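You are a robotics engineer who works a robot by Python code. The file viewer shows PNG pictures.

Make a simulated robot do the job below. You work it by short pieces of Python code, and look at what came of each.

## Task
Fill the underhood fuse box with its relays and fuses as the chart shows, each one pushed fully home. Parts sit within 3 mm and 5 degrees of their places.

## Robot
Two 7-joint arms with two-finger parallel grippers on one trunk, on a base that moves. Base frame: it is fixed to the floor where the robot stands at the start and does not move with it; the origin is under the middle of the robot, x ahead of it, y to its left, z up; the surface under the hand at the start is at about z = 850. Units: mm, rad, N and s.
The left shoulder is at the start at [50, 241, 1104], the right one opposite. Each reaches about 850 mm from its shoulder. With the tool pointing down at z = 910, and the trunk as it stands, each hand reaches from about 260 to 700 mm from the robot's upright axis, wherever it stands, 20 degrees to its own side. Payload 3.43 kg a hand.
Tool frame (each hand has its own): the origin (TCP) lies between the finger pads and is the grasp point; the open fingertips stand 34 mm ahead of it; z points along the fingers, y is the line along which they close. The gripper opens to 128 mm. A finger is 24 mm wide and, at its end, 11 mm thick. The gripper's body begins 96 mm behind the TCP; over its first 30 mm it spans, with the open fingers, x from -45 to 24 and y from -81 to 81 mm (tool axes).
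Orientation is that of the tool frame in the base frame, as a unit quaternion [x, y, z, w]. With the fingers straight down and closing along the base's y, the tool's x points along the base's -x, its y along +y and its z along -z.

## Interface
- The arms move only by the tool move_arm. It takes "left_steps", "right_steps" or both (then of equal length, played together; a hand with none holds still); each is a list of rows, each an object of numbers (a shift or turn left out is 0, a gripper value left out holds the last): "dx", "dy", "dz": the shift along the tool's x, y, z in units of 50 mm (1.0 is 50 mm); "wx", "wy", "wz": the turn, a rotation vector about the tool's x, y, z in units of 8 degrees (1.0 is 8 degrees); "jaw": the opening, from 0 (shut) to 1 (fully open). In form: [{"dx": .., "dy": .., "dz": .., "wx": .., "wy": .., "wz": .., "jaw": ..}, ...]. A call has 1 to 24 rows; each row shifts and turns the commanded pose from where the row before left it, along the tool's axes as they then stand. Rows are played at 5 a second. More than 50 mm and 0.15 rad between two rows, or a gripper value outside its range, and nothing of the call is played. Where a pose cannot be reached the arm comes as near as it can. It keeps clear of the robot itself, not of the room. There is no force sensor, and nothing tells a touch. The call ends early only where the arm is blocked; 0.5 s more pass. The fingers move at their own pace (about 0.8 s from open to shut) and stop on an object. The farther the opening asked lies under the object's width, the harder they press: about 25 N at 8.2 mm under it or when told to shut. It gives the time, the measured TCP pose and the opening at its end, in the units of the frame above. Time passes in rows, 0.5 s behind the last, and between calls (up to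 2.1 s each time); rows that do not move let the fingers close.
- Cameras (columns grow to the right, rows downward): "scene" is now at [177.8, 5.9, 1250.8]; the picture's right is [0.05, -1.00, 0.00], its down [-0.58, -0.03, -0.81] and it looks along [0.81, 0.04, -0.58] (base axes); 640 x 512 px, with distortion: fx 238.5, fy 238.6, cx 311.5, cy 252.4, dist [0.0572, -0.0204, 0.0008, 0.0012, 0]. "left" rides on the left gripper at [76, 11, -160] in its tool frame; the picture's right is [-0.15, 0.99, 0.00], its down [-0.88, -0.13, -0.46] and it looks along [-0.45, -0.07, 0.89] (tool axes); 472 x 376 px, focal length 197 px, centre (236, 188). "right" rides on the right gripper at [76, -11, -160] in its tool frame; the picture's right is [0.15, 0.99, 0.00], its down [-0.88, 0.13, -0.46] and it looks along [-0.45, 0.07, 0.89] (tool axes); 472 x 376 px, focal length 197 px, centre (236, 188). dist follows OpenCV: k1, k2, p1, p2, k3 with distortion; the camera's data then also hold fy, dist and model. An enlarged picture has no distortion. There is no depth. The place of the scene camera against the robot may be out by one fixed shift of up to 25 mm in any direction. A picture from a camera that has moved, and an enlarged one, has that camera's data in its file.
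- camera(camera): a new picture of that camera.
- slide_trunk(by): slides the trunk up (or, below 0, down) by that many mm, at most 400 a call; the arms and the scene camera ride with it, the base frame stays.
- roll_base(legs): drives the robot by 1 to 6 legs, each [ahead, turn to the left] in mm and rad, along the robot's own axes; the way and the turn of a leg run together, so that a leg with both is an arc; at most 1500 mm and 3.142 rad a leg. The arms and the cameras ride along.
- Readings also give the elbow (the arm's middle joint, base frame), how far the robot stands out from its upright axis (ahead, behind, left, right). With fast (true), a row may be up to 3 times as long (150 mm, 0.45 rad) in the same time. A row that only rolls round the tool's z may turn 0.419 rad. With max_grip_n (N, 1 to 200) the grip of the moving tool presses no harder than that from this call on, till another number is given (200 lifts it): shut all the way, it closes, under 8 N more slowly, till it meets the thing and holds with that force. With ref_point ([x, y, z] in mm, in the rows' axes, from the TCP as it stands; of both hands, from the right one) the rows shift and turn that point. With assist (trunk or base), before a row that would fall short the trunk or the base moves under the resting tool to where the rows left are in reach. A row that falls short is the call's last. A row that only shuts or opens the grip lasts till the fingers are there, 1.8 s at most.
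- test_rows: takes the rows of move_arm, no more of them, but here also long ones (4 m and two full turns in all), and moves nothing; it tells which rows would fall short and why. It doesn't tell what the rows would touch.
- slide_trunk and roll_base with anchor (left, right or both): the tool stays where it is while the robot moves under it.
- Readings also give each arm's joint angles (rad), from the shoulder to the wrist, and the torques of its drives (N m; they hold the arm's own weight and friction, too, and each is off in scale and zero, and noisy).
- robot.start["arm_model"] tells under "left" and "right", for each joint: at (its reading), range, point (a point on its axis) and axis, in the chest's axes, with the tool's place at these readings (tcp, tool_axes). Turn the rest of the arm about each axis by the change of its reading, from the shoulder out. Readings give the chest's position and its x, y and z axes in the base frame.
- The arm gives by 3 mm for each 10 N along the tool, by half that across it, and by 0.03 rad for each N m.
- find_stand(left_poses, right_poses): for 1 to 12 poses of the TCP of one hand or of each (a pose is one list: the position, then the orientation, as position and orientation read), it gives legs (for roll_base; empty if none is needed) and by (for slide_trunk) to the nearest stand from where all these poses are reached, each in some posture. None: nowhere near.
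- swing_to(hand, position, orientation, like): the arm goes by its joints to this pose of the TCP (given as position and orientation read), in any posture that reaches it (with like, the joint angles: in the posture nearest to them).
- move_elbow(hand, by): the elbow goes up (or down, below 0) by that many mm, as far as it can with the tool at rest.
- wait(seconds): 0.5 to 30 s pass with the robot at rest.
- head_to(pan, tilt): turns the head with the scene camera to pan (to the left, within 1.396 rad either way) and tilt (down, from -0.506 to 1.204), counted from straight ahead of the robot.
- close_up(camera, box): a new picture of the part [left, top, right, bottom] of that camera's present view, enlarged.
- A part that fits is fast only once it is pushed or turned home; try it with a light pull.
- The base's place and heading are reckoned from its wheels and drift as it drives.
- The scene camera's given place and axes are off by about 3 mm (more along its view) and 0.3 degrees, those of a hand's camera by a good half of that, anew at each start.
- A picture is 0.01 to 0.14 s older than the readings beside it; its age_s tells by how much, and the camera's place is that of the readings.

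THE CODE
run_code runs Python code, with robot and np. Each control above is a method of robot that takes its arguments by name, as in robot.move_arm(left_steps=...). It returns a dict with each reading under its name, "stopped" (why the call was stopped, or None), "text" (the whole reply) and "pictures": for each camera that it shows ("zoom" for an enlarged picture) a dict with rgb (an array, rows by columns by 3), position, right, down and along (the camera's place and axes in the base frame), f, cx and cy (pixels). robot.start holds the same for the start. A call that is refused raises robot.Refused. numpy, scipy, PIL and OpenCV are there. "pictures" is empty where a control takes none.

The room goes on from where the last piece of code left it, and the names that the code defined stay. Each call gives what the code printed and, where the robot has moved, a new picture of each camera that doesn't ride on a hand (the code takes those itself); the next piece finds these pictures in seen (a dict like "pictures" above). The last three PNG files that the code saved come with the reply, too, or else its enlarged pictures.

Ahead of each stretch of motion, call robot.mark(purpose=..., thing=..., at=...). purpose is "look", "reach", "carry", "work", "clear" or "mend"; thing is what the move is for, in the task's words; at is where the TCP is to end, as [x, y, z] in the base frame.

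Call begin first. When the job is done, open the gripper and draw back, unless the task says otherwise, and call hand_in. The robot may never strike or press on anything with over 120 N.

Request:
begin()

```text
The code runs in /workdir/runs/start0.
clock: 0.0
left_position: [403.7, 177.1, 1226.0]
left_orientation: [0.0, 1.0, 0.0, 0.0]
left_gripper_width: 128.0
left_joint angles: [2.478, 0.508, -1.761, 1.316, -0.846, 2.011, -2.246]
left_joint torques: [7.71, -0.42, 6.06, -3.51, -0.02, 0.0, 0.06]
left_elbow: [227.0, 374.4, 1321.8]
right_position: [321.0, -508.4, 1151.8]
right_orientation: [0.0, 1.0, 0.0, 0.001]
right_gripper_width: 128.1
right_joint angles: [2.194, -0.113, 1.34, 1.491, 0.946, 1.871, 1.592]
right_joint torques: [10.75, -2.96, -4.33, -2.74, -0.02, 0.01, 0.05]
right_elbow: [299.2, -224.5, 1292.0]
trunk travel left (down, up): [-275.0, 126.0]
robot x, y, heading: [-0.3, -1.8, -0.004]
stands out: [451.0, 280.0, 443.0, 589.0]
chest position: [-0.4, 0.1, 1105.3]
chest axes: [[1.0, 0.0, 0.0], [0.0, 1.0, 0.0], [0.0, 0.0, 1.0]]
head pan, tilt: [0.054, 0.621]
at 0 s; pictures: scene
```

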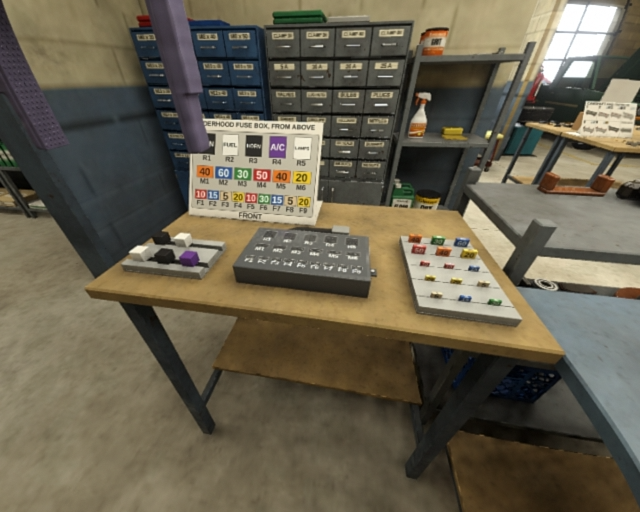

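```python
import os, json
from PIL import Image
print(robot.start.keys())
print(robot.start['arm_model'])
print(robot.start['text'])
def sv(p,name):
    Image.fromarray(p['rgb']).save(name)
for i,box in enumerate([[180,110,340,230],[225,210,385,310],[115,215,235,290],[390,220,530,335]]):
    r=robot.close_up(camera='scene',box=box)
    p=r['pictures']['zoom']
    print({k:v for k,v in p.items() if k!='rgb'},p['rgb'].shape)
    globals()['z%d'%i]=p
    sv(p,'z%d.png'%i)
```

```text
dict_keys(['stopped', 'text', 'clock', 'left_position', 'left_orientation', 'left_gripper_width', 'left_joint angles', 'left_joint torques', 'left_elbow', 'right_position', 'right_orientation', 'right_gripper_width', 'right_joint angles', 'right_joint torques', 'right_elbow', 'trunk travel left (down, up)', 'robot x, y, heading', 'stands out', 'chest position', 'chest axes', 'head pan, tilt', 'pictures', 'arm_model'])
{'left': {'at': [2.47819, 0.50876, -1.76174, 1.31545, -0.84596, 2.00992, -2.24554], 'range': [[-1.15192, 2.96706], [-0.40143, 2.56563], [-2.56563, 2.56563], [0.03491, 2.51327], [-2.86234, 2.86234], [-2.00713, 2.00713], [-3.00197, 3.00197]], 'point': [[50.0, 176.7, 0.0], [50.0, 241.1, 0.0], [100.0, 286.4, 64.0], [225.6, 375.0, 218.5], [288.1, 320.9, 271.3], [403.4, 176.7, 358.1], [403.4, 176.7, 303.1]], 'axis': [[0.0, -1.0, 0.0], [-0.7879, 0.0, 0.6158], [-0.5378, -0.4871, -0.6881], [0.7166, 0.1657, -0.6775], [-0.5654, 0.7067, -0.4253], [0.7808, 0.6248, 0.0], [-0.0001, 0.0001, 1.0]], 'slides': [False, False, False, False, False, False, False], 'tcp': [403.4, 176.7, 122.1], 'tool_axes': [[-1.0, 0.0, -0.0001], [0.0, 1.0, -0.0001], [0.0001, -0.0001, -1.0]]}, 'right': {'at': [2.1944, -0.11345, 1.33971, 1.49069, 0.94667, 1.87099, 1.59174], 'range': [[-1.15192, 2.96706], [-0.40143, 2.56563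], [-2.56563, 2.56563], [0.03491, 2.51327], [-2.86234, 2.86234], [-2.00713, 2.00713], [-3.00197, 3.00197]], 'point': [[50.0, -176.8, 0.0], [50.0, -241.2, 0.0], [125.0, -230.6, 54.0], [299.2, -225.4, 184.9], [317.3, -313.3, 224.4], [321.4, -508.1, 284.8], [321.4, -508.1, 229.8]], 'axis': [[0.0, -1.0, 0.0], [0.5839, 0.0, -0.8118], [0.8066, 0.1131, 0.5802], [0.5894, -0.2276, -0.7751], [0.0203, -0.955, 0.2959], [0.9998, 0.0213, 0.0001], [0.0001, -0.0002, -1.0]], 'slides': [False, False, False, False, False, False, False], 'tcp': [321.4, -508.2, 48.8], 'tool_axes': [[-1.0, -0.0004, -0.0001], [-0.0004, 1.0, -0.0002], [0.0001, -0.0002, -1.0]]}}
clock: 0.0
left_position: [403.7, 177.1, 1226.0]
left_orientation: [0.0, 1.0, 0.0, 0.0]
left_gripper_width: 128.0
left_joint angles: [2.478, 0.508, -1.761, 1.316, -0.846, 2.011, -2.246]
left_joint torques: [7.71, -0.42, 6.06, -3.51, -0.02, 0.0, 0.06]
left_elbow: [227.0, 374.4, 1321.8]
right_position: [321.0, -508.4, 1151.8]
right_orientation: [0.0, 1.0, 0.0, 0.001]
right_gripper_width: 128.1
right_joint angles: [2.194, -0.113, 1.34, 1.491, 0.946, 1.871, 1.592]
right_joint torques: [10.75, -2.96, -4.33, -2.74, -0.02, 0.01, 0.05]
right_elbow: [299.2, -224.5, 1292.0]
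trunk travel left (down, up): [-275.0, 126.0]
robot x, y, heading: [-0.3, -1.8, -0.004]
stands out: [451.0, 280.0, 443.0, 589.0]
chest position: [-0.4, 0.1, 1105.3]
chest axes: [[1.0, 0.0, 0.0], [0.0, 1.0, 0.0], [0.0, 0.0, 1.0]]
head pan, tilt: [0.054, 0.621]
{'position': array([ 177.8,    5.9, 1250.8]), 'right': array([ 0.0541, -0.9985,  0.    ]), 'down': array([-0.5816, -0.0315, -0.8128]), 'along': array([ 0.8117,  0.044 , -0.5825]), 'f': 964.2, 'cx': 524.7, 'cy': 583.7, 'age_s': 0.049} (512, 640, 3)
{'position': array([ 177.8,    5.9, 1250.8]), 'right': array([ 0.0541, -0.9985,  0.    ]), 'down': array([-0.5816, -0.0315, -0.8128]), 'along': array([ 0.8117,  0.044 , -0.5825]), 'f': 959.5, 'cx': 345.9, 'cy': 225.8, 'age_s': 0.049} (512, 640, 3)
{'position': array([ 177.8,    5.9, 1250.8]), 'right': array([ 0.0541, -0.9985,  0.    ]), 'down': array([-0.5816, -0.0315, -0.8128]), 'along': array([ 0.8117,  0.044 , -0.5825]), 'f': 1320.2, 'cx': 1060.9, 'cy': 255.4, 'age_s': 0.049} (512, 640, 3)
{'position': array([ 177.8,    5.9, 1250.8]), 'right': array([ 0.0541, -0.9985,  0.    ]), 'down': array([-0.5816, -0.0315, -0.8128]), 'along': array([ 0.8117,  0.044 , -0.5825]), 'f': 1074.4, 'cx': -329.7, 'cy': 144.8, 'age_s': 0.049} (512, 640, 3)
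at 0 s; pictures: z1.png, z2.png, z3.png
```

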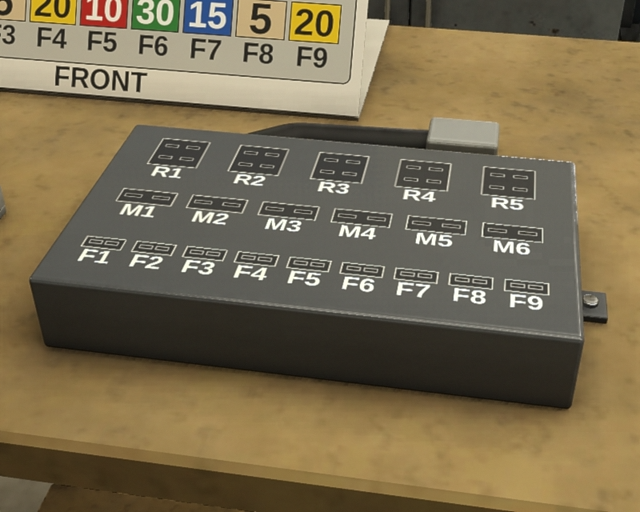

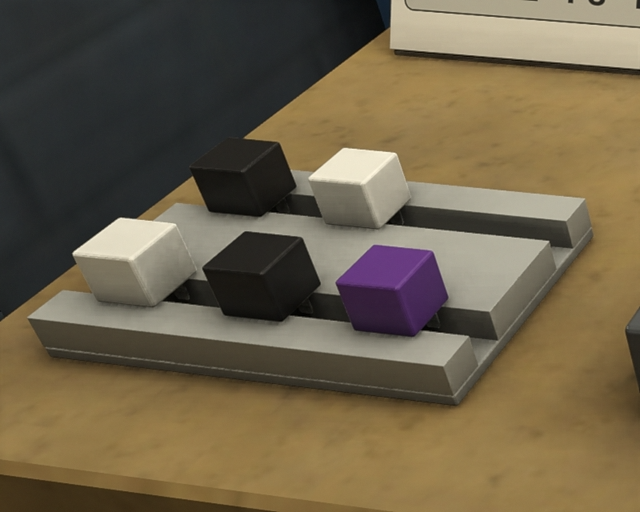

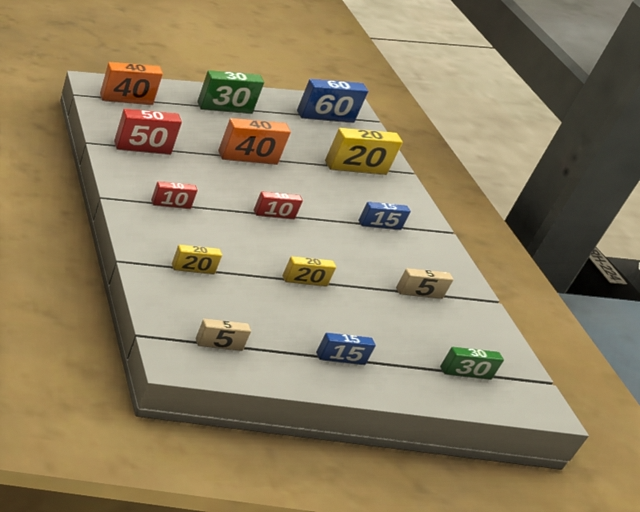

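View /workdir/runs/start0/z0.png

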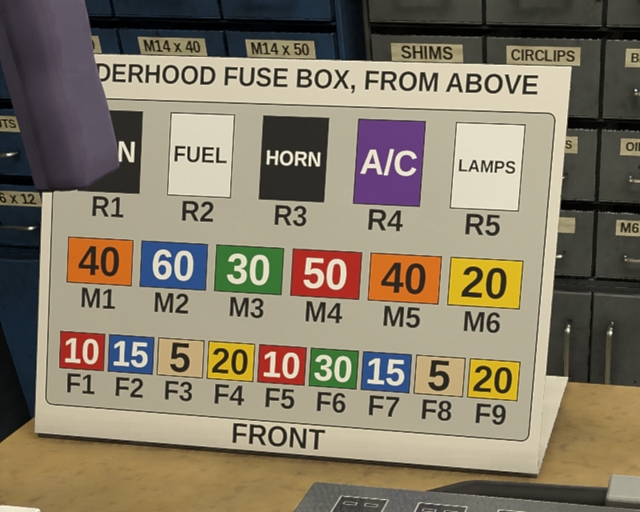

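```python
L0=robot.camera(camera='left')['pictures']['left']
R0=robot.camera(camera='right')['pictures']['right']
S0=robot.camera(camera='scene')['pictures']['scene']
for p in (L0,R0,S0): print({k:v for k,v in p.items() if k!='rgb'},p['rgb'].shape)
def svz(p,name,s=2):
    im=Image.fromarray(p['rgb']); im.resize((im.width*s,im.height*s),Image.LANCZOS).save(name)
svz(L0,'L0.png');svz(R0,'R0.png');svz(S0,'S0.png')
```

```text
{'position': array([ 328.2,  187.5, 1386.9]), 'right': array([ 1.454e-01,  9.893e-01, -5.000e-04]), 'down': array([ 0.881 , -0.1293,  0.455 ]), 'along': array([ 0.4502, -0.0666, -0.8905]), 'f': 197.1, 'cx': 236.0, 'cy': 188.0, 'age_s': 0.047} (376, 472, 3)
{'position': array([ 245.3, -519.5, 1312.6]), 'right': array([-1.463e-01,  9.893e-01,  3.000e-04]), 'down': array([0.8807, 0.1301, 0.4555]), 'along': array([ 0.4506,  0.0669, -0.8903]), 'f': 197.1, 'cx': 236.0, 'cy': 188.0, 'age_s': 0.04} (376, 472, 3)
{'position': array([ 177.8,    5.9, 1250.8]), 'right': array([ 0.0541, -0.9985,  0.    ]), 'down': array([-0.5816, -0.0315, -0.8128]), 'along': array([ 0.8117,  0.044 , -0.5825]), 'f': 238.5, 'cx': 311.5, 'cy': 252.4, 'fy': 238.6, 'dist': array([ 0.0572, -0.0204,  0.0008,  0.0012,  0.    ]), 'model': 'radial', 'age_s': 0.049} (512, 640, 3)
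at 0 s; pictures: L0.png, R0.png, S0.png
```

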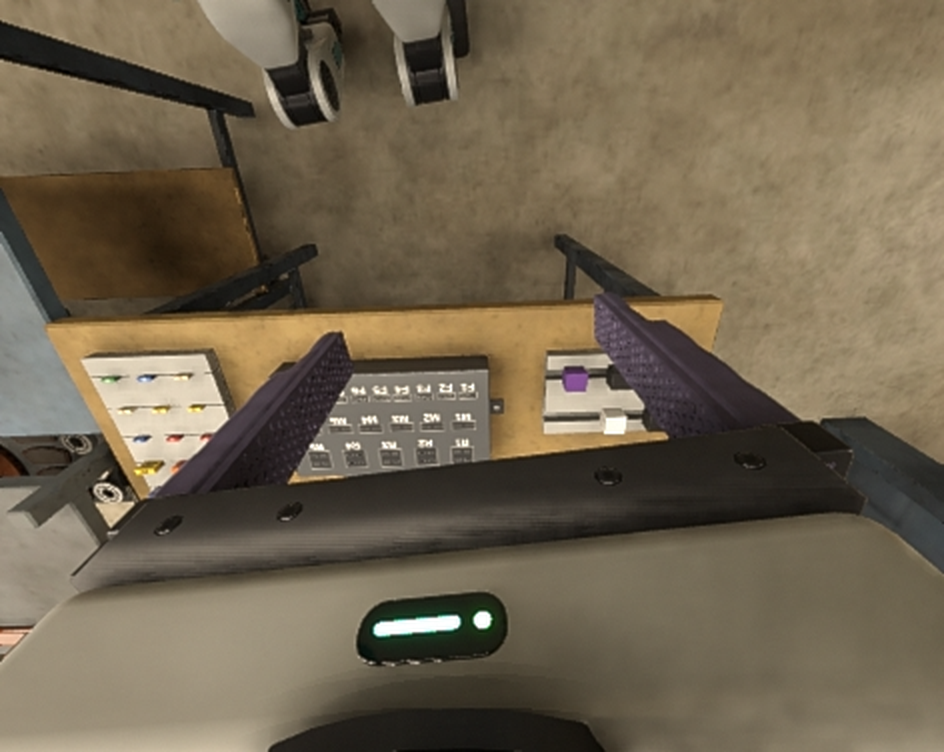

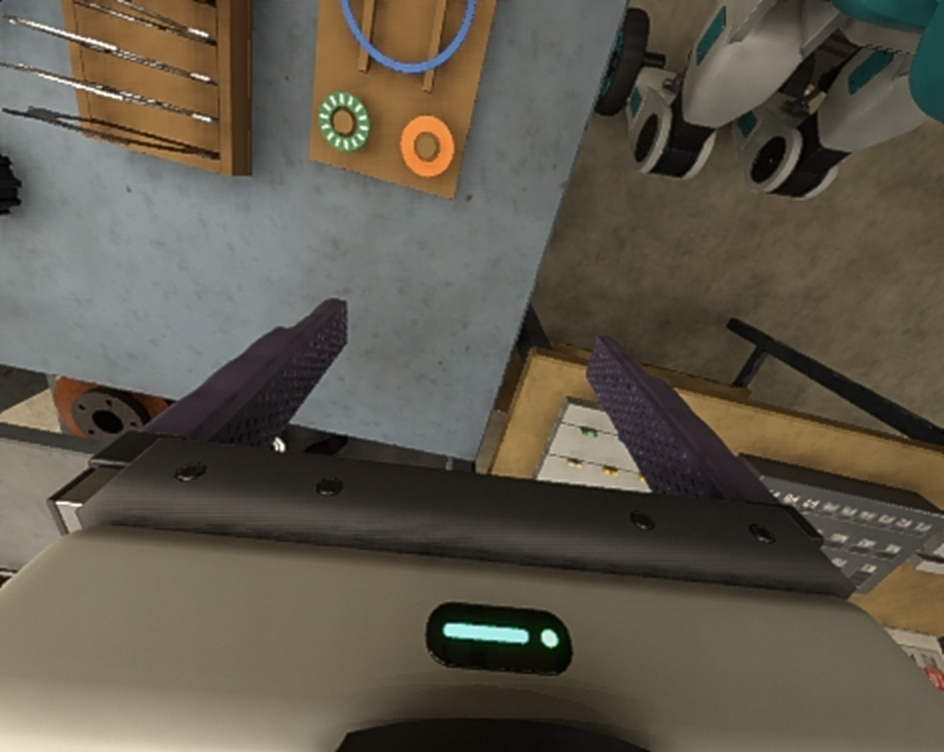

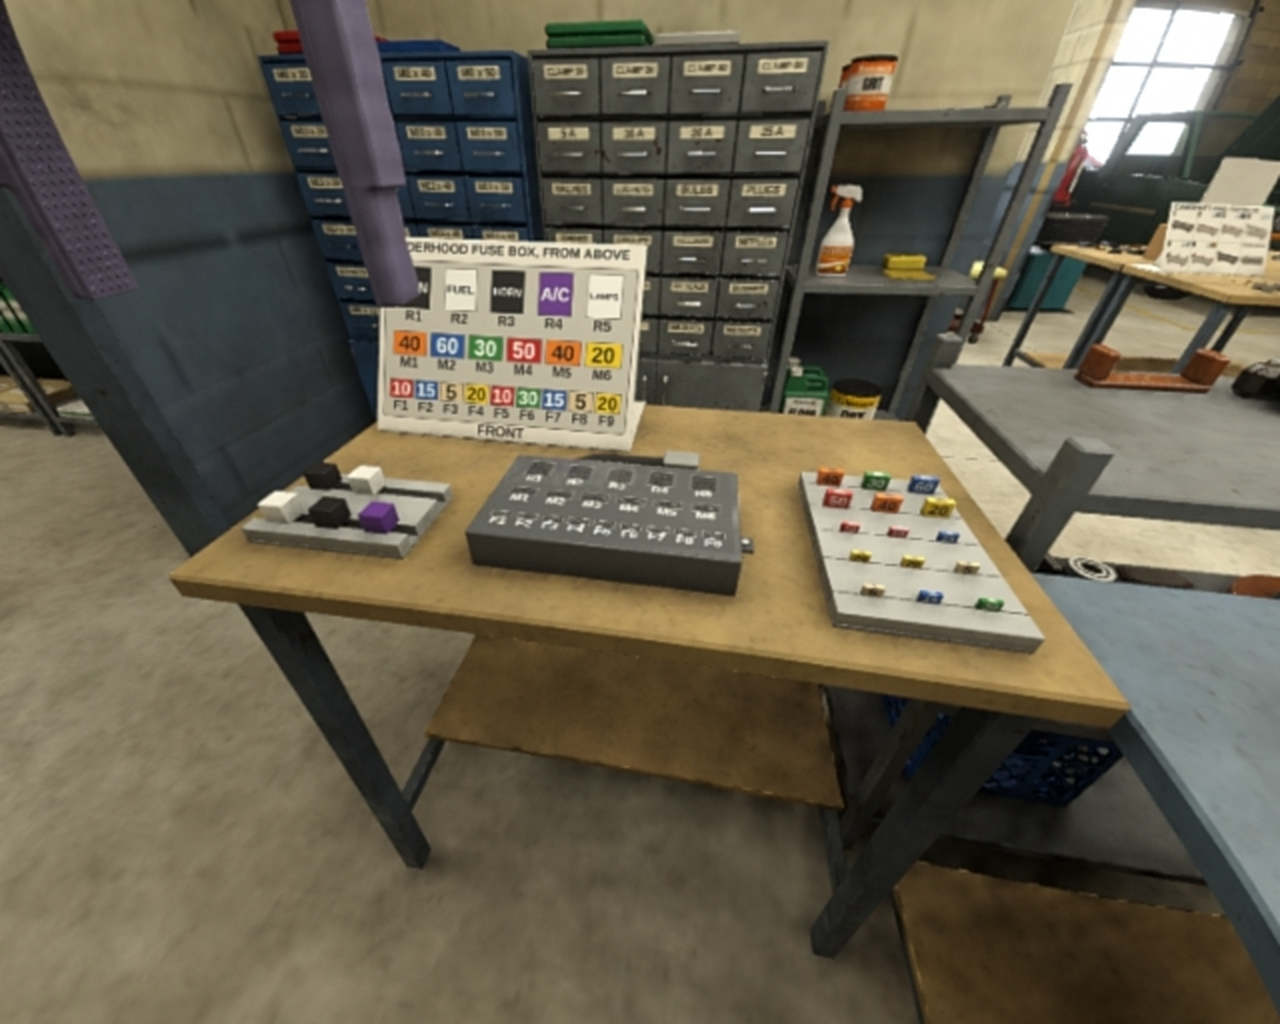

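```python
def zoom(cam,box,name=None):
    p=robot.close_up(camera=cam,box=[int(round(b)) for b in box])['pictures']['zoom']
    if name: sv(p,name)
    return p
la=zoom('left',[160,165,260,245],'la.png')
lb=zoom('left',[260,160,340,225],'lb.png')
lc=zoom('left',[30,165,130,245],'lc.png')
for p in (la,lb,lc): print({k:v for k,v in p.items() if k!='rgb'},p['rgb'].shape)
```

```text
{'position': array([ 328.2,  187.5, 1386.9]), 'right': array([ 1.454e-01,  9.893e-01, -5.000e-04]), 'down': array([ 0.881 , -0.1293,  0.455 ]), 'along': array([ 0.4502, -0.0666, -0.8905]), 'f': 926.2, 'cx': 358.2, 'cy': 108.1, 'age_s': 0.047} (376, 472, 3)
{'position': array([ 328.2,  187.5, 1386.9]), 'right': array([ 1.454e-01,  9.893e-01, -5.000e-04]), 'down': array([ 0.881 , -0.1293,  0.455 ]), 'along': array([ 0.4502, -0.0666, -0.8905]), 'f': 1139.9, 'cx': -134.2, 'cy': 162.0, 'age_s': 0.047} (376, 472, 3)
{'position': array([ 328.2,  187.5, 1386.9]), 'right': array([ 1.454e-01,  9.893e-01, -5.000e-04]), 'down': array([ 0.881 , -0.1293,  0.455 ]), 'along': array([ 0.4502, -0.0666, -0.8905]), 'f': 926.2, 'cx': 969.2, 'cy': 108.1, 'age_s': 0.047} (376, 472, 3)
at 0 s; pictures: la.png, lb.png, lc.png
```

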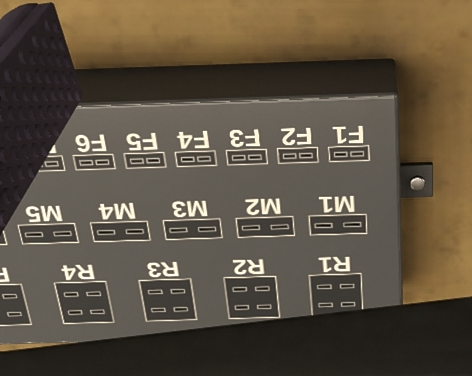

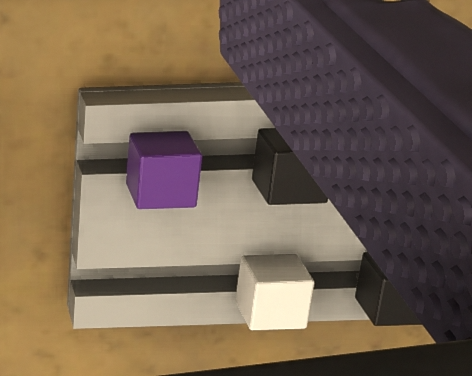

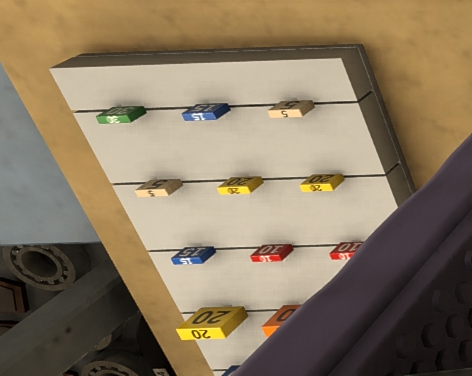

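```python
def ray(p,u,v):
    d=p['along']+p['right']*(u-p['cx'])/p['f']+p['down']*(v-p['cy'])/p['f']
    return np.array(p['position'],float),d/np.linalg.norm(d)
def onz(p,u,v,z):
    o,d=ray(p,u,v); return o+d*(z-o[2])/d[2]
def proj(p,X):
    X=np.atleast_2d(X)-p['position']; w=X@p['along']
    return np.stack([p['cx']+p['f']*(X@p['right'])/w,p['cy']+p['f']*(X@p['down'])/w],1)
def tri(obs):
    A=np.zeros((3,3));b=np.zeros(3);rs=[]
    for p,u,v in obs:
        o,d=ray(p,u,v);M=np.eye(3)-np.outer(d,d);A+=M;b+=M@o;rs.append((o,d))
    X=np.linalg.solve(A,b)
    return X,[round(float(np.linalg.norm(np.cross(X-o,d))),2) for o,d in rs]
np.set_printoptions(precision=2,suppress=True,linewidth=150)
for n,a,b in [('F1',(103,243),(349,153)),('F6',(361,270),(93,162)),('M1',(147,197),(338,225)),('M5',(436,226),(48,233)),('R2',(259,160),(252,297)),('R4',(423,175),(84,302)),('boxFL',(31,279),(397,96)),('boxFLb',(46,346),(393,59))]:
    print(n,tri([(z1,*a),(la,*b)]))
print('purple',tri([(z2,388,268),(lb,170,181)]))
print('white2',tri([(z2,357,165),(lb,281,306)]))
print('trayFR',tri([(z2,445,373),(lb,86,104)]))
print('g30',tri([(z3,478,353),(lc,115,118)]))
print('t5',tri([(z3,227,325),(lc,286,113)]))
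print('y20',tri([(z3,369,134),(lc,202,333)]))
print('tray',tri([(z3,147,384),(lc,341,57)]),tri([(z3,587,435),(lc,50,69)]))
```

```text
F1 (array([568.22, 149.37, 957.77]), [3.59, 3.59])
F6 (array([552.15,  15.2 , 959.66]), [4.75, 4.75])
M1 (array([613.21, 136.57, 956.81]), [3.87, 3.87])
M5 (array([593.85, -22.67, 958.02]), [4.69, 4.69])
R2 (array([655.24,  79.72, 957.02]), [4.03, 4.03])
R4 (array([643.49, -16.32, 958.06]), [4.66, 4.66])
boxFL (array([539.95, 178.53, 955.1 ]), [3.21, 3.21])
boxFLb (array([537.8 , 178.15, 912.5 ]), [3.28, 3.28])
purple (array([574.92, 285.22, 951.33]), [2.16, 2.16])
white2 (array([647.65, 333.84, 951.32]), [2.1, 2.1])
trayFR (array([544.35, 255.49, 926.44]), [2.9, 2.9])
g30 (array([ 489.24, -296.56,  943.51]), [4.75, 4.75])
t5 (array([ 499.09, -203.79,  944.12]), [4.81, 4.81])
y20 (array([ 628.28, -316.54,  951.81]), [5.2, 5.2])
tray (array([ 475.46, -167.83,  934.  ]), [5.05, 5.05]) (array([ 460.65, -326.15,  932.05]), [5.38, 5.38])
at 0 s; pictures: none, as the robot has not moved
```

```python
ra=zoom('right',[255,185,335,249],'ra.png')
rb=zoom('right',[385,225,472,295],'rb.png')
sf=zoom('scene',[0,60,220,236],'sf.png')
```

```text
at 0 s; pictures: ra.png, rb.png, sf.png
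```

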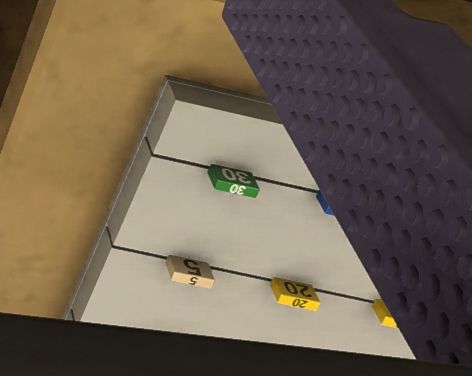

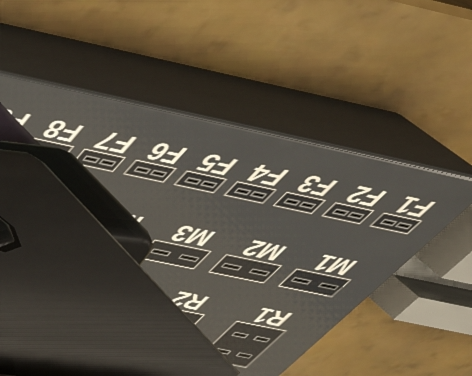

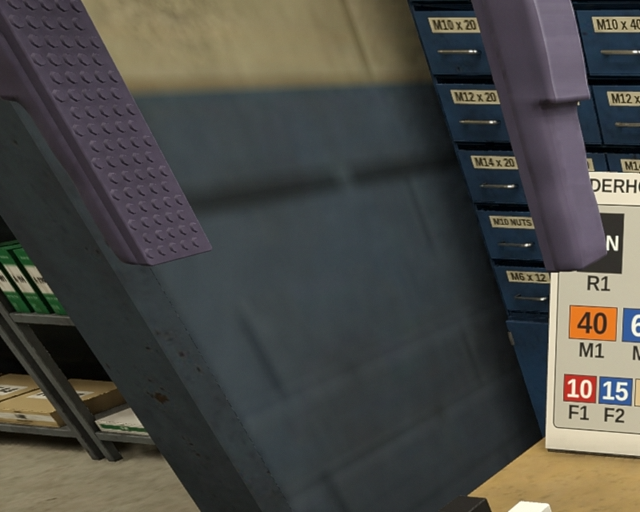

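```python
from scipy.optimize import least_squares
from scipy.spatial.transform import Rotation as Rot
pts={'F1':[(z1,103,243),(la,349,153),(rb,396.5,222.5)],
'F2':[(z1,153,248),(la,297.5,155),(rb,348,213)],
'F3':[(z1,204,253.5),(la,246.5,157),(rb,298,203.5)],
'F6':[(z1,361,270),(la,93,162),(rb,151,171)],
'M1':[(z1,147,197),(la,338,225),(rb,314.5,283)],
'M2':[(z1,217,204),(la,265,227),(rb,245,269)],
'M5':[(z1,436,226),(la,48,233)],
'R2':[(z1,259,160),(la,252,297)],'R4':[(z1,423,175),(la,84,302)],
'purple':[(z2,388,263),(lb,170,181)],'white2':[(z2,357,165),(lb,281,306)],
'g30':[(z3,477,353),(lc,116,119),(ra,236.5,190)],
't5':[(z3,429,274),(lc,153,192),(ra,193,280)],
'y20b':[(z3,311,262),(lc,234,189),(ra,299,302.5)],
'trayFR':[(z3,587,435),(lc,50,69),(ra,176,98)],
}
for n,o in pts.items():
    if len(o)==3: print(n,tri(o[1:]))
def shifted(p,s):
    q=dict(p);q['position']=np.array(p['position'])+s;return q
def res(s):
    out=[]
    for n,o in pts.items():
        oo=[(shifted(o[0][0],s),)+o[0][1:]]+o[1:]
        X,_=tri(oo)
        for p,u,v in oo:
            out+=list((proj(p,X)[0]-[u,v])/p['f']*600)
    return out
sol=least_squares(res,[0,0,0]);print(sol.x,np.std(sol.fun))
SS=sol.x
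for n,o in pts.items():
    print(n,tri([(shifted(o[0][0],SS),)+o[0][1:]]+o[1:]))
```

```text
F1 (array([587.02, 143.94, 930.96]), [0.7, 0.7])
F2 (array([584.08, 114.82, 931.17]), [0.81, 0.81])
F3 (array([581.47,  85.82, 931.03]), [1.01, 1.01])
F6 (array([570.98,  -0.87, 932.16]), [0.65, 0.65])
M1 (array([634.36, 130.19, 931.16]), [0.65, 0.65])
M2 (array([629.49,  87.23, 931.34]), [0.75, 0.75])
g30 (array([ 503.38, -334.86,  915.84]), [1.21, 1.21])
t5 (array([ 552.25, -340.32,  916.09]), [1.06, 1.06])
y20b (array([ 557.34, -291.04,  916.3 ]), [1.18, 1.18])
trayFR (array([ 471.29, -366.78,  903.9 ]), [0.34, 0.34])
[-10.15 -19.33  -0.76] 0.7598751824961245
F1 (array([587.05, 144.09, 931.38]), [0.65, 0.93, 0.63])
F2 (array([584.11, 115.15, 931.46]), [0.68, 0.99, 0.8])
F3 (array([581.5 ,  86.27, 931.12]), [0.66, 1.11, 1.06])
F6 (array([571.04,  -0.34, 931.97]), [0.7, 0.75, 0.81])
M1 (array([634.36, 130.24, 931.32]), [0.25, 0.74, 0.58])
M2 (array([629.51,  87.38, 931.36]), [0.23, 0.77, 0.75])
M5 (array([613.97, -40.64, 931.59]), [0.0, 0.0])
R2 (array([678.42,  69.34, 931.88]), [0.48, 0.48])
R4 (array([666.73, -33.74, 932.02]), [0.09, 0.09])
purple (array([589.17, 287.01, 931.78]), [1.72, 1.72])
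white2 (array([666.47, 338.9 , 929.71]), [1.31, 1.31])
g30 (array([ 503.03, -335.16,  915.58]), [0.89, 0.86, 1.63])
t5 (array([ 552.04, -340.49,  915.73]), [0.74, 0.72, 1.43])
y20b (array([ 557.44, -290.8 ,  915.68]), [0.79, 1.03, 1.48])
trayFR (array([ 471.2 , -366.77,  903.47]), [0.58, 0.25, 0.62])
at 0 s; pictures: none, as the robot has not moved
```

```python
def zs(box,name=None):
    return shifted(zoom('scene',box,name),SS)
Z1=shifted(z1,SS);Z2=shifted(z2,SS);Z3=shifted(z3,SS);Z0=shifted(z0,SS)
for n,uv in dict(R1=(179,152.5),R2=(259,160),R3=(340,167.5),R4=(423,175),R5=(508,183),M1=(147,197),M2=(217,204),M3=(289,211),M4=(361,218),M5=(436,226),M6=(512,233.5),F1=(103,243),F5=(308,264),F9=(526,287),FL=(31,279),FR=(584,338),BR=(575,162),BL=(136,125)).items():
    print(n,onz(Z1,*uv,931.5))
print('box bottom',tri([(Z1,46,346),(la,393,59)]))
for n,uv in dict(m40a=(135,67),m30=(235,76),m60=(338,85),m50=(152,115),m40b=(260,124),m20=(370,134)).items(): print(n,onz(Z3,*uv,925))
for n,uv in dict(f10a=(177,185),f10b=(281,195),f15a=(389,206),f20a=(200,249),f20b=(313,262),f5a=(429,274),f5b=(227,325),f15b=(350,339),f30=(477,353)).items(): print(n,onz(Z3,*uv,916))
for n,uv in dict(w1=(125,238),k1=(255,253),p=(388,266),k2=(236,156),w2=(354,166)).items(): print(n,onz(Z2,*uv,931))
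a=zs([130,225,215,285],'a.png');b=zs([400,228,485,268],'b.png');c=zs([230,222,310,286],'c.png')
```

```text
R1 [685.92 121.28 931.5 ]
R2 [679.64  69.16 931.5 ]
R3 [673.55  17.67 931.5 ]
R4 [667.68 -33.84 931.5 ]
R5 [661.44 -85.33 931.5 ]
M1 [634.49 130.35 931.5 ]
M2 [629.41  87.57 931.5 ]
M3 [624.5   44.52 931.5 ]
M4 [619.7    2.35 931.5 ]
M5 [614.1  -40.64 931.5 ]
M6 [609.14 -83.25 931.5 ]
F1 [587.82 144.59 931.5 ]
F5 [575.06  29.14 931.5 ]
F9 [561.71 -86.46 931.5 ]
FL [554.26 174.34 931.5 ]
FR [ 523.59 -110.97  931.5 ]
BR [ 688.01 -129.36  931.5 ]
BL [719.33 156.85 931.5 ]
box bottom (array([553.11, 174.89, 884.39]), [0.29, 0.29])
m40a [ 712.15 -252.78  925.  ]
m30 [ 705.26 -306.81  925.  ]
m60 [ 698.64 -361.17  925.  ]
m50 [ 662.26 -247.24  925.  ]
m40b [ 656.64 -302.15  925.  ]
m20 [ 650.27 -356.37  925.  ]
f10a [ 612.07 -246.74  916.  ]
f10b [ 606.55 -296.09  916.  ]
f15a [ 600.47 -345.84  916.  ]
f20a [ 562.62 -241.4   916.  ]
f20b [ 556.16 -290.52  916.  ]
f5a [ 550.65 -339.93  916.  ]
f5b [ 512.54 -235.86  916.  ]
f15b [ 506.9  -285.17  916.  ]
f30 [ 501.51 -334.74  916.  ]
w1 [603.42 406.3  931.  ]
k1 [595.79 345.44 931.  ]
p [589.83 285.91 931.  ]
k2 [670.52 396.77 931.  ]
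w2 [664.91 337.85 931.  ]
at 0 s; pictures: a.png, b.png, c.png
```

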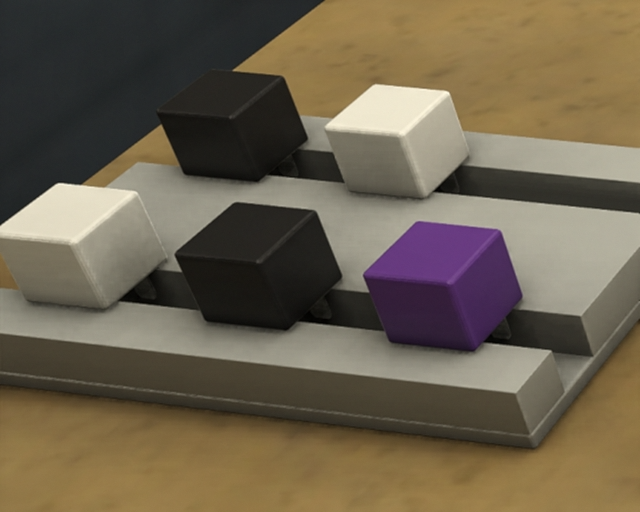

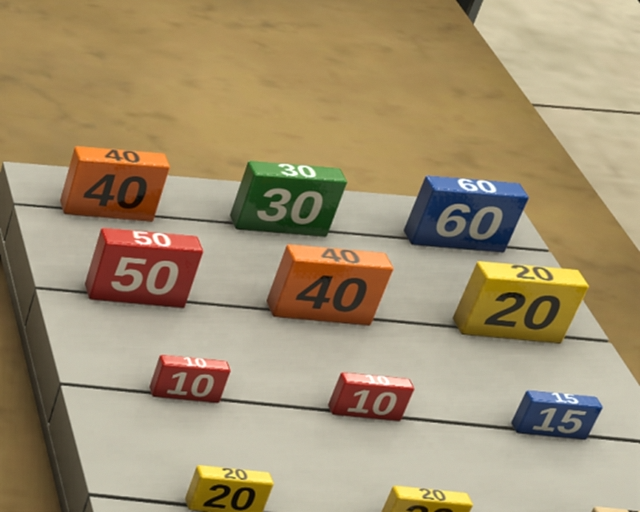

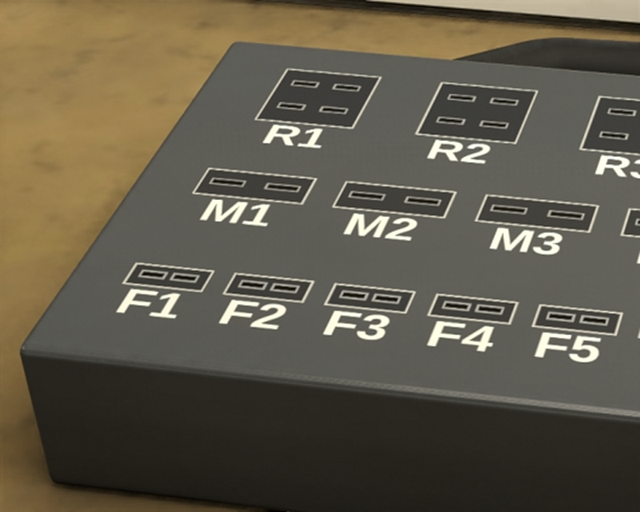

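```python
print('caster L',tri([(L0,215,50),(R0,398,98)]),tri([(L0,150,62),(R0,335,88)]))
print('table edge',onz(L0,24,162,884.5),onz(L0,360,151,884.5),onz(L0,200,156,884.5))
print('legs',onz(L0,155,125,0),onz(L0,281,120,0))
print('blue edge', [onz(R0,u,v,880) for u,v in [(313,0),(263,140),(238,228)]])
AM=robot.start['arm_model']
def fk(side,q,chest=None):
    m=AM[side];T=np.eye(4)
    for i in range(7):
        a=np.array(m['axis'][i]);a=a/np.linalg.norm(a);p=np.array(m['point'][i])
        R=Rot.from_rotvec(a*(q[i]-m['at'][i])).as_matrix()
        M=np.eye(4);M[:3,:3]=R;M[:3,3]=p-R@p;T=T@M
        if i==2: elbow=(T@np.r_[m['point'][3],1])[:3]
    pos=(T@np.r_[m['tcp'],1])[:3];Rt=T[:3,:3]@np.array(m['tool_axes']).T
    return pos,Rt,elbow
def Rdown(yaw):
    return Rot.from_euler('z',yaw,degrees=True).as_matrix()@np.diag([-1.,1,-1])
def ik(side,pos,R,q0):
    lo,hi=np.array(AM[side]['range']).T
    q0=np.clip(q0,lo+1e-3,hi-1e-3)
    def f(q):
        p,Rt,e=fk(side,q)
        return np.r_[p-pos,300*Rot.from_matrix(Rt@R.T).as_rotvec(),1.0*(q-q0)]
    s=least_squares(f,q0,bounds=(lo,hi));return s.x,np.linalg.norm(s.fun[:6])
for roll in (130,170):
  for side,yaw,P in [('right',83.5,[(634,130,975),(588,144,968),(699,-361,950),(512,-236,940),(561,-86,968)]),('right',-96.5,[(634,130,975),(588,144,968),(699,-361,950),(512,-236,940),(561,-86,968)]),('left',-6.5,[(670,397,945),(590,286,945),(686,121,975),(661,-85,975)])]:
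    print(roll,side,yaw)
    for p in P:
        q,e=ik(side,np.array(p)-[roll,0,1105],Rdown(yaw),np.array(AM[side]['at'])+np.r_[np.zeros(6),np.radians(yaw)]);print('  ',p,q,round(e,1),fk(side,q)[2]+[roll,0,1105])
```

```text
caster L (array([188.13, 124.37, 451.3 ]), [0.86, 0.86]) (array([ 190.75, -139.63,  457.47]), [1.39, 1.39])
table edge [ 422.12 -401.45  884.5 ] [521.85 486.02 884.5 ] [474.4   69.59 884.5 ]
legs [ 473.95 -390.75    0.  ] [565.77 457.41   0.  ]
blue edge [array([  99.45, -411.96,  880.  ]), array([ 338.67, -445.73,  880.  ]), array([ 585.72, -463.47,  880.  ])]
130 right 83.5
   (634, 130, 975) [ 1.78 -0.4   2.57  0.03  0.92  1.79  2.12] 134.9 [ 466.66 -130.   1149.72]
   (588, 144, 968) [ 1.77 -0.4   2.57  0.03  0.96  1.84  2.14] 168.1 [ 467.11 -130.   1146.72]
   (699, -361, 950) [ 1.93 -0.29  1.95  1.12  1.14  1.49  0.94] 0.0 [ 466.34 -171.29 1203.28]
   (512, -236, 940) [ 2.56 -0.4   2.57  2.    0.85  1.07  0.79] 61.8 [ 352.66 -130.   1338.15]
   (561, -86, 968) [ 2.19 -0.4   2.57  1.02  0.8   1.64  1.45] 148.1 [ 425.32 -130.   1259.89]
130 right -96.5
   (634, 130, 975) [ 1.78 -0.4   2.57  0.03  0.92  1.79 -1.02] 134.8 [ 466.66 -130.   1149.7 ]
   (588, 144, 968) [ 1.77 -0.4   2.57  0.03  0.96  1.84 -1.  ] 168.0 [ 467.11 -130.   1146.7 ]
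   (699, -361, 950) [ 1.93 -0.28  1.96  1.11  1.14  1.48 -2.2 ] 0.0 [ 466.09 -171.9  1204.43]
   (512, -236, 940) [ 2.56 -0.4   2.57  2.    0.85  1.07 -2.36] 61.7 [ 352.72 -130.   1338.11]
   (561, -86, 968) [ 2.19 -0.4   2.57  1.02  0.8   1.64 -1.7 ] 148.0 [ 425.36 -130.   1259.83]
130 left -6.5
   (670, 397, 945) [ 2.01  0.87 -2.06  1.24 -1.26  1.53 -2.96] 0.0 [ 377.48  466.27 1187.5 ]
   (590, 286, 945) [ 2.1   0.92 -2.03  1.76 -1.27  1.49 -2.5 ] 0.0 [ 358.63  477.14 1199.26]
   (686, 121, 975) [ 1.98  0.31 -1.94  1.17 -1.12  1.52 -2.48] 0.0 [ 458.89  317.91 1218.27]
   (661, -85, 975) [ 1.92 -0.29 -1.92  0.65 -1.02  1.58 -2.37] 0.0 [ 457.17  135.65 1197.55]
170 right 83.5
   (634, 130, 975) [ 1.79 -0.4   2.57  0.03  0.95  1.85  2.14] 155.8 [ 506.38 -130.   1151.48]
   (588, 144, 968) [ 1.78 -0.4   2.57  0.03  0.99  1.89  2.15] 192.0 [ 506.91 -130.   1148.05]
   (699, -361, 950) [ 2.01 -0.37  2.01  1.36  1.1   1.41  0.82] 0.0 [ 491.1  -147.13 1224.14]
   (512, -236, 940) [ 2.66 -0.4   2.57  2.18  0.86  1.    0.67] 66.2 [ 369.16 -130.   1353.85]
   (561, -86, 968) [ 2.4  -0.4   2.57  1.53  0.86  1.48  1.1 ] 170.7 [ 427.79 -130.   1307.48]
170 right -96.5
   (634, 130, 975) [ 1.79 -0.4   2.57  0.03  0.95  1.85 -1.  ] 155.7 [ 506.38 -130.   1151.45]
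   (588, 144, 968) [ 1.78 -0.4   2.57  0.03  0.99  1.89 -0.99] 191.9 [ 506.92 -130.   1148.02]
   (699, -361, 950) [ 2.02 -0.36  2.03  1.35  1.09  1.41 -2.31] 0.0 [ 490.54 -148.24 1226.27]
   (512, -236, 940) [ 2.66 -0.4   2.57  2.18  0.86  1.   -2.47] 66.2 [ 369.23 -130.   1353.8 ]
   (561, -86, 968) [ 2.4  -0.4   2.57  1.52  0.86  1.48 -2.04] 170.6 [ 427.88 -130.   1307.38]
170 left -6.5
   (670, 397, 945) [ 2.08  1.   -2.07  1.45 -1.3   1.54 -2.87] 0.0 [ 384.72  491.85 1185.61]
   (590, 286, 945) [ 2.15  1.02 -2.03  1.93 -1.28  1.51 -2.42] 0.0 [ 374.56  495.3  1194.44]
   (686, 121, 975) [ 2.03  0.4  -1.93  1.4  -1.13  1.49 -2.35] 0.0 [ 485.76  344.63 1228.13]
   (661, -85, 975) [ 1.99 -0.18 -1.89  0.97 -1.01  1.5  -2.2 ] 0.0 [ 498.79  167.98 1220.91]
at 0 s; pictures: none, as the robot has not moved
```

```python
for roll in (150,):
  for side,yaw,q7,P in [('right',83.5,0,[(634,130,975),(588,144,968),(699,-361,950),(512,-236,940),(561,-86,968),(600,-280,1050)]),('right',-96.5,0,[(634,130,975),(588,144,968),(699,-361,950),(512,-236,940),(561,-86,968),(600,-280,1050)]),('left',83.5,-1,[(670,397,945),(590,286,945),(686,121,975),(661,-85,975)]),('left',-6.5,-2.4,[(670,397,945),(603,406,945),(590,286,945),(686,121,975),(661,-85,975)])]:
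    print(roll,side,yaw)
    for p in P:
        best=None
        for q7 in (-2,0,2):
            q,e=ik(side,np.array(p)-[roll,0,1105],Rdown(yaw),np.array([2.0,0.5,-1.9,1.3,-1.1,1.5,q7]))
            if e<1 and (best is None or abs(q[2]+1.9)<abs(best[2]+1.9)): best=q
        print('  ',p,best,None if best is None else fk(side,best)[2]+[roll,0,1105])
def quat(yaw): return Rot.from_matrix(Rdown(yaw)).as_quat()
print(robot.find_stand(left_poses=[list(p)+list(quat(-6.5)) for p in [(670,397,945),(590,286,945),(686,121,975),(661,-85,975)]],right_poses=[list(p)+list(quat(83.5)) for p in [(634,130,975),(588,144,968),(699,-361,950),(512,-236,940)]])['text'])
```

```text
150 right 83.5
   (634, 130, 975) [ 1.96 -0.34 -1.89  0.77 -1.    1.55  2.72] [ 467.1  -120.07 1207.62]
   (588, 144, 968) [ 2.02 -0.31 -1.88  0.99 -0.97  1.46  2.88] [ 463.63 -128.91 1225.14]
   (699, -361, 950) [ 2.01  0.8  -2.05  1.24 -1.23  1.52  2.05] [ 411.97 -450.27 1193.88]
   (512, -236, 940) [ 2.17  1.   -2.01  2.17 -1.26  1.46  2.77] [ 356.04 -491.7  1202.19]
   (561, -86, 968) [ 2.17  0.44 -1.97  1.82 -1.07  1.34  2.9 ] [ 442.17 -355.96 1262.25]
   (600, -280, 1050) [ 2.28  0.87 -1.96  1.66 -1.12  1.7   2.42] [ 368.07 -465.51 1239.1 ]
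150 right -96.5
   (634, 130, 975) [ 2.   -0.35 -1.97  0.77 -0.9   1.51 -0.44] [ 462.1  -116.59 1216.  ]
   (588, 144, 968) [ 2.09 -0.33 -2.    0.99 -0.82  1.4  -0.31] [ 452.94 -122.1  1240.57]
   (699, -361, 950) [ 1.91  0.82 -1.87  1.24 -1.34  1.6  -1.07] [ 413.99 -455.76 1173.69]
   (512, -236, 940) [ 2.09  1.02 -1.91  2.17 -1.29  1.51 -0.36] [ 359.29 -494.67 1188.22]
   (561, -86, 968) [ 2.04  0.48 -1.81  1.82 -1.17  1.46 -0.19] [ 455.43 -366.29 1230.11]
   (600, -280, 1050) [ 2.18  0.89 -1.83  1.66 -1.17  1.76 -0.69] [ 375.56 -469.4  1221.82]
150 left 83.5
   (670, 397, 945) [ 1.94  0.96 -1.89  1.35 -1.37  1.6  -1.32] [ 382.56  484.34 1168.36]
   (590, 286, 945) [ 2.05  0.99 -1.93  1.85 -1.31  1.54 -0.88] [ 368.81  489.66 1183.93]
   (686, 121, 975) [ 1.95  0.38 -1.84  1.29 -1.2   1.55 -0.82] [ 476.61  336.8  1209.08]
   (661, -85, 975) [ 1.98 -0.23 -1.97  0.83 -0.94  1.51 -0.73] [ 475.38  151.49 1217.44]
150 left -6.5
   (670, 397, 945) [ 1.95  0.96 -1.91  1.35 -1.36  1.59 -2.9 ] [ 382.4   484.02 1170.04]
   (603, 406, 945) [ 2.03  1.18 -1.92  1.66 -1.39  1.63 -2.8 ] [ 325.66  520.02 1159.02]
   (590, 286, 945) [ 1.98  1.   -1.84  1.85 -1.34  1.58 -2.44] [ 370.77  491.6  1172.79]
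   (686, 121, 975) [ 1.97  0.37 -1.88  1.29 -1.17  1.53 -2.4 ] [ 475.07  335.24 1214.47]
   (661, -85, 975) [ 1.92 -0.21 -1.83  0.83 -1.1   1.57 -2.26] [ 482.83  157.06 1202.2 ]
legs: [[300.0, 0.0]]
by: -100.0
at 0 s; pictures: scene
```

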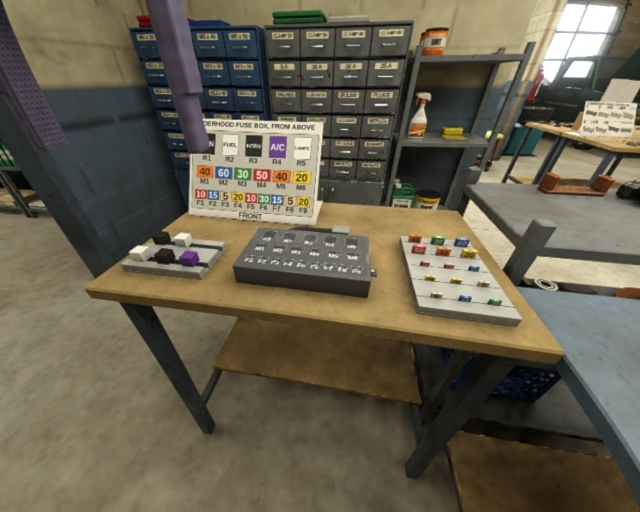

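```python
LP=[(670,397,945),(603,406,945),(590,286,945),(686,121,965),(686,121,1030),(661,-85,965),(661,-85,1030)]
RP=[(634,130,960),(634,130,1030),(588,144,960),(588,144,1020),(699,-361,940),(512,-236,935),(561,-86,960),(512,-236,1020)]
def tr(p,roll,th):
    R=Rot.from_euler('z',-th,degrees=True).as_matrix();return R@(np.array(p,float)-[roll,0,0])
for roll,th in [(150,0),(180,0),(200,0),(220,0),(180,4),(200,3),(200,6)]:
    a=robot.find_stand(left_poses=[list(tr(p,roll,th))+list(quat(-6.5-th)) for p in LP])
    b=robot.find_stand(right_poses=[list(tr(p,roll,th))+list(quat(-96.5-th)) for p in RP])
    qa=ik('left',tr(LP[5],roll,th)-[0,0,1105],Rdown(-6.5-th),np.array([2.0,0.5,-1.9,1.3,-1.1,1.5,-2]))[0]
    qb=ik('right',tr(RP[0],roll,th)-[0,0,1105],Rdown(-96.5-th),np.array([2.0,0.5,-1.9,1.3,-1.1,1.5,0]))[0]
    print(roll,th,a['text'].replace('\n',' '),'|',b['text'].replace('\n',' '),qa,qb)
```

```text
150 0 legs: [[0.0, -0.785], [106.1, 0.0], [0.0, 0.785]] by: 0.0 | legs: [[0.0, 0.785], [106.1, 0.0], [0.0, -0.785]] by: 0.0 [ 1.9  -0.21 -1.83  0.84 -1.11  1.55 -2.25] [ 1.9  -0.32 -1.81  0.79 -1.11  1.55 -0.39]
180 0 legs: [[0.0, -0.785], [106.1, 0.0], [0.0, 0.785]] by: 0.0 | legs: [[0.0, 0.785], [106.1, 0.0], [0.0, -0.785]] by: 0.0 [ 1.94 -0.14 -1.82  1.04 -1.11  1.51 -2.13] [ 1.93 -0.26 -1.79  0.99 -1.11  1.51 -0.26]
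200 0 legs: [[75.0, 0.0]] by: 0.0 | legs: [[0.0, -1.571], [-75.0, 0.0], [0.0, 1.571]] by: 100.0 [ 1.96 -0.11 -1.81  1.15 -1.1   1.49 -2.06] [ 1.95 -0.23 -1.78  1.09 -1.11  1.49 -0.19]
220 0 legs: [[75.0, 0.0]] by: 0.0 | legs: [[0.0, -1.571], [-75.0, 0.0], [0.0, 1.571]] by: 100.0 [ 1.98 -0.09 -1.8   1.25 -1.1   1.47 -1.99] [ 1.97 -0.21 -1.77  1.19 -1.11  1.47 -0.12]
180 4 legs: [[0.0, -0.785], [106.1, 0.0], [0.0, 0.785]] by: 0.0 | legs: [[0.0, 1.107], [167.7, 0.0], [0.0, -1.107]] by: 0.0 [ 1.93 -0.25 -1.81  0.92 -1.1   1.53 -2.2 ] [ 1.94 -0.16 -1.8   1.1  -1.12  1.5  -0.19]
200 3 legs: [[0.0, -0.785], [106.1, 0.0], [0.0, 0.785]] by: 0.0 | legs: [[0.0, -1.571], [-75.0, 0.0], [0.0, 1.571]] by: 0.0 [ 1.95 -0.19 -1.8   1.07 -1.1   1.5  -2.11] [ 1.95 -0.16 -1.79  1.17 -1.11  1.48 -0.14]
200 6 legs: [[0.0, -0.785], [106.1, 0.0], [0.0, 0.785]] by: 0.0 | legs: [[0.0, -1.571], [-75.0, 0.0], [0.0, 1.571]] by: 0.0 [ 1.94 -0.27 -1.79  0.99 -1.1   1.52 -2.16] [ 1.96 -0.09 -1.8   1.24 -1.12  1.47 -0.1 ]
at 0 s; pictures: scene
```

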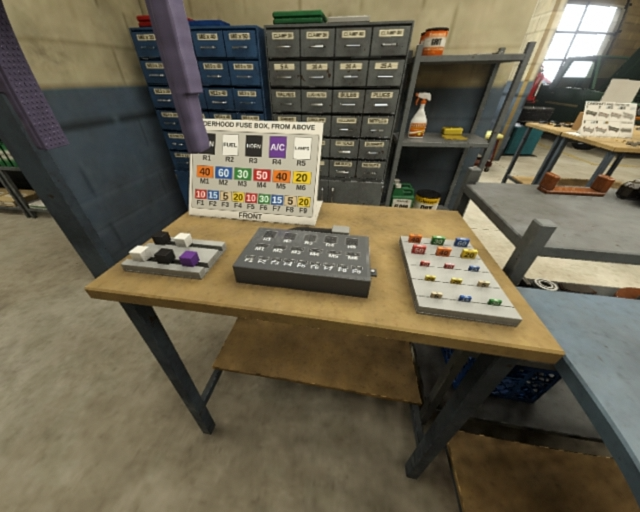

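```python
import time
def okpose(side,p,yaw):
    r=robot.find_stand(**{side+'_poses':[list(map(float,p))+list(quat(yaw))]})
    return r.get('legs')==[] and r.get('by')==0, r
t=time.time()
print(okpose('right',(400,-200,960),-96.5)[1])
for z in (960,):
  for x in (300,350,400,450,500):
    print(z,x,[ (y,int(okpose('right',(x,y,z),-96.5)[0])) for y in (-50,0,40,80,120,160)])
print(time.time()-t)
```

```text
{'stopped': None, 'text': 'legs: []\nby: 0.0', 'legs': [], 'by': 0.0, 'pictures': {}}
960 300 [(-50, 1), (0, 1), (40, 1), (80, 1), (120, 1), (160, 1)]
960 350 [(-50, 1), (0, 1), (40, 1), (80, 1), (120, 1), (160, 0)]
960 400 [(-50, 1), (0, 1), (40, 1), (80, 0), (120, 0), (160, 0)]
960 450 [(-50, 1), (0, 1), (40, 0), (80, 0), (120, 0), (160, 0)]
960 500 [(-50, 0), (0, 0), (40, 0), (80, 0), (120, 0), (160, 0)]
3.6920461654663086
at 0 s; pictures: scene
```

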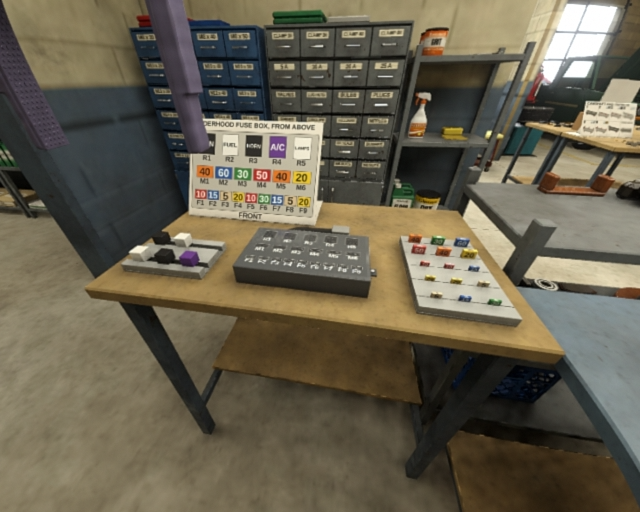

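```python
st=robot.start
def rows_to(p0,R0,p1,R1,n=1):
    rows=[];rv=Rot.from_matrix(R0.T@R1).as_rotvec();R=R0.copy()
    for i in range(n):
        d=R.T@((np.array(p1)-p0)/n)/50;w=np.degrees(rv/n)/8
        rows.append(dict(dx=d[0],dy=d[1],dz=d[2],wx=w[0],wy=w[1],wz=w[2]));R=R@Rot.from_rotvec(rv/n).as_matrix()
    return [{k:float(v) for k,v in r.items()} for r in rows]
p0=np.array(st['left_position']);R0_=Rot.from_quat(st['left_orientation']).as_matrix()
for roll in (150,180,200):
  for tgt,yaw in [((634-roll,-130,960),96.5),((634-roll,-130,1040),96.5),((588-roll,-144,960),96.5),((661-roll,-85,965),-6.5),((661-roll,-85,1040),-6.5),((670-roll,397,940),-6.5),((512-roll,236,935),96.5),((699-roll,361,940),96.5)]:
    r=robot.test_rows(left_steps=rows_to(p0,R0_,tgt,Rdown(yaw),4))
    print(roll,tgt,r['text'].replace('\n',' ')[:300])
```

```text
150 (484, -130, 960) left hand would fall short: row 4 (row 4: the arm would meet the robot's body; short by 40.0 mm and 0.157 rad; the last pose is in reach with the trunk moved by 50.0 mm; with assist the robot looks for a place from which the rows are in reach)
150 (484, -130, 1040) left hand would fall short: row 4 (row 4: the arm would meet the robot's body; short by 60.0 mm and 0.279 rad; the last pose is in reach with the trunk moved by 100.0 mm; with assist the robot looks for a place from which the rows are in reach)
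150 (438, -144, 960) left hand would fall short: row 4 (row 4: the arm would meet the robot's body; short by 52.0 mm and 0.209 rad; another posture of the arm reaches the last pose; with assist the robot looks for a place from which the rows are in reach)
150 (511, -85, 965) every row is in reach
150 (511, -85, 1040) every row is in reach
150 (520, 397, 940) every row is in reach
150 (362, 236, 935) every row is in reach
150 (549, 361, 940) every row is in reach
180 (454, -130, 960) left hand would fall short: row 4 (row 4: the arm would meet the robot's body; short by 29.0 mm and 0.122 rad; another posture of the arm reaches the last pose; with assist the robot looks for a place from which the rows are in reach)
180 (454, -130, 1040) left hand would fall short: row 4 (row 4: the arm would meet the robot's body; short by 48.0 mm and 0.227 rad; the last pose is in reach with the trunk moved by 50.0 mm; with assist the robot looks for a place from which the rows are in reach)
180 (408, -144, 960) left hand would fall short: row 4 (row 4: the arm would meet the robot's body; short by 53.0 mm and 0.209 rad; another posture of the arm reaches the last pose; with assist the robot looks for a place from which the rows are in reach)
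180 (481, -85, 965) every row is in reach
180 (481, -85, 1040) every row is in reach
180 (490, 397, 940) every row is in reach
180 (332, 236, 935) every row is in reach
180 (519, 361, 940) every row is in reach
200 (434, -130, 960) left hand would fall short: row 4 (row 4: the arm would meet the robot's body; short by 31.0 mm and 0.122 rad; another posture of the arm reaches the last pose; with assist the robot looks for a place from which the rows are in reach)
200 (434, -130, 1040) left hand would fall short: row 4 (row 4: the arm would meet the robot's body; short by 39.0 mm and 0.175 rad; another posture of the arm reaches the last pose; with assist the robot looks for a place from which the rows are in reach)
200 (388, -144, 960) left hand would fall short: row 4 (row 4: the arm would meet the robot's body; short by 46.0 mm and 0.192 rad; another posture of the arm reaches the last pose; with assist the robot looks for a place from which the rows are in reach)
200 (461, -85, 965) every row is in reach
200 (461, -85, 1040) every row is in reach
200 (470, 397, 940) every row is in reach
200 (312, 236, 935) every row is in reach
200 (499, 361, 940) every row is in reach
at 0 s; pictures: scene
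```

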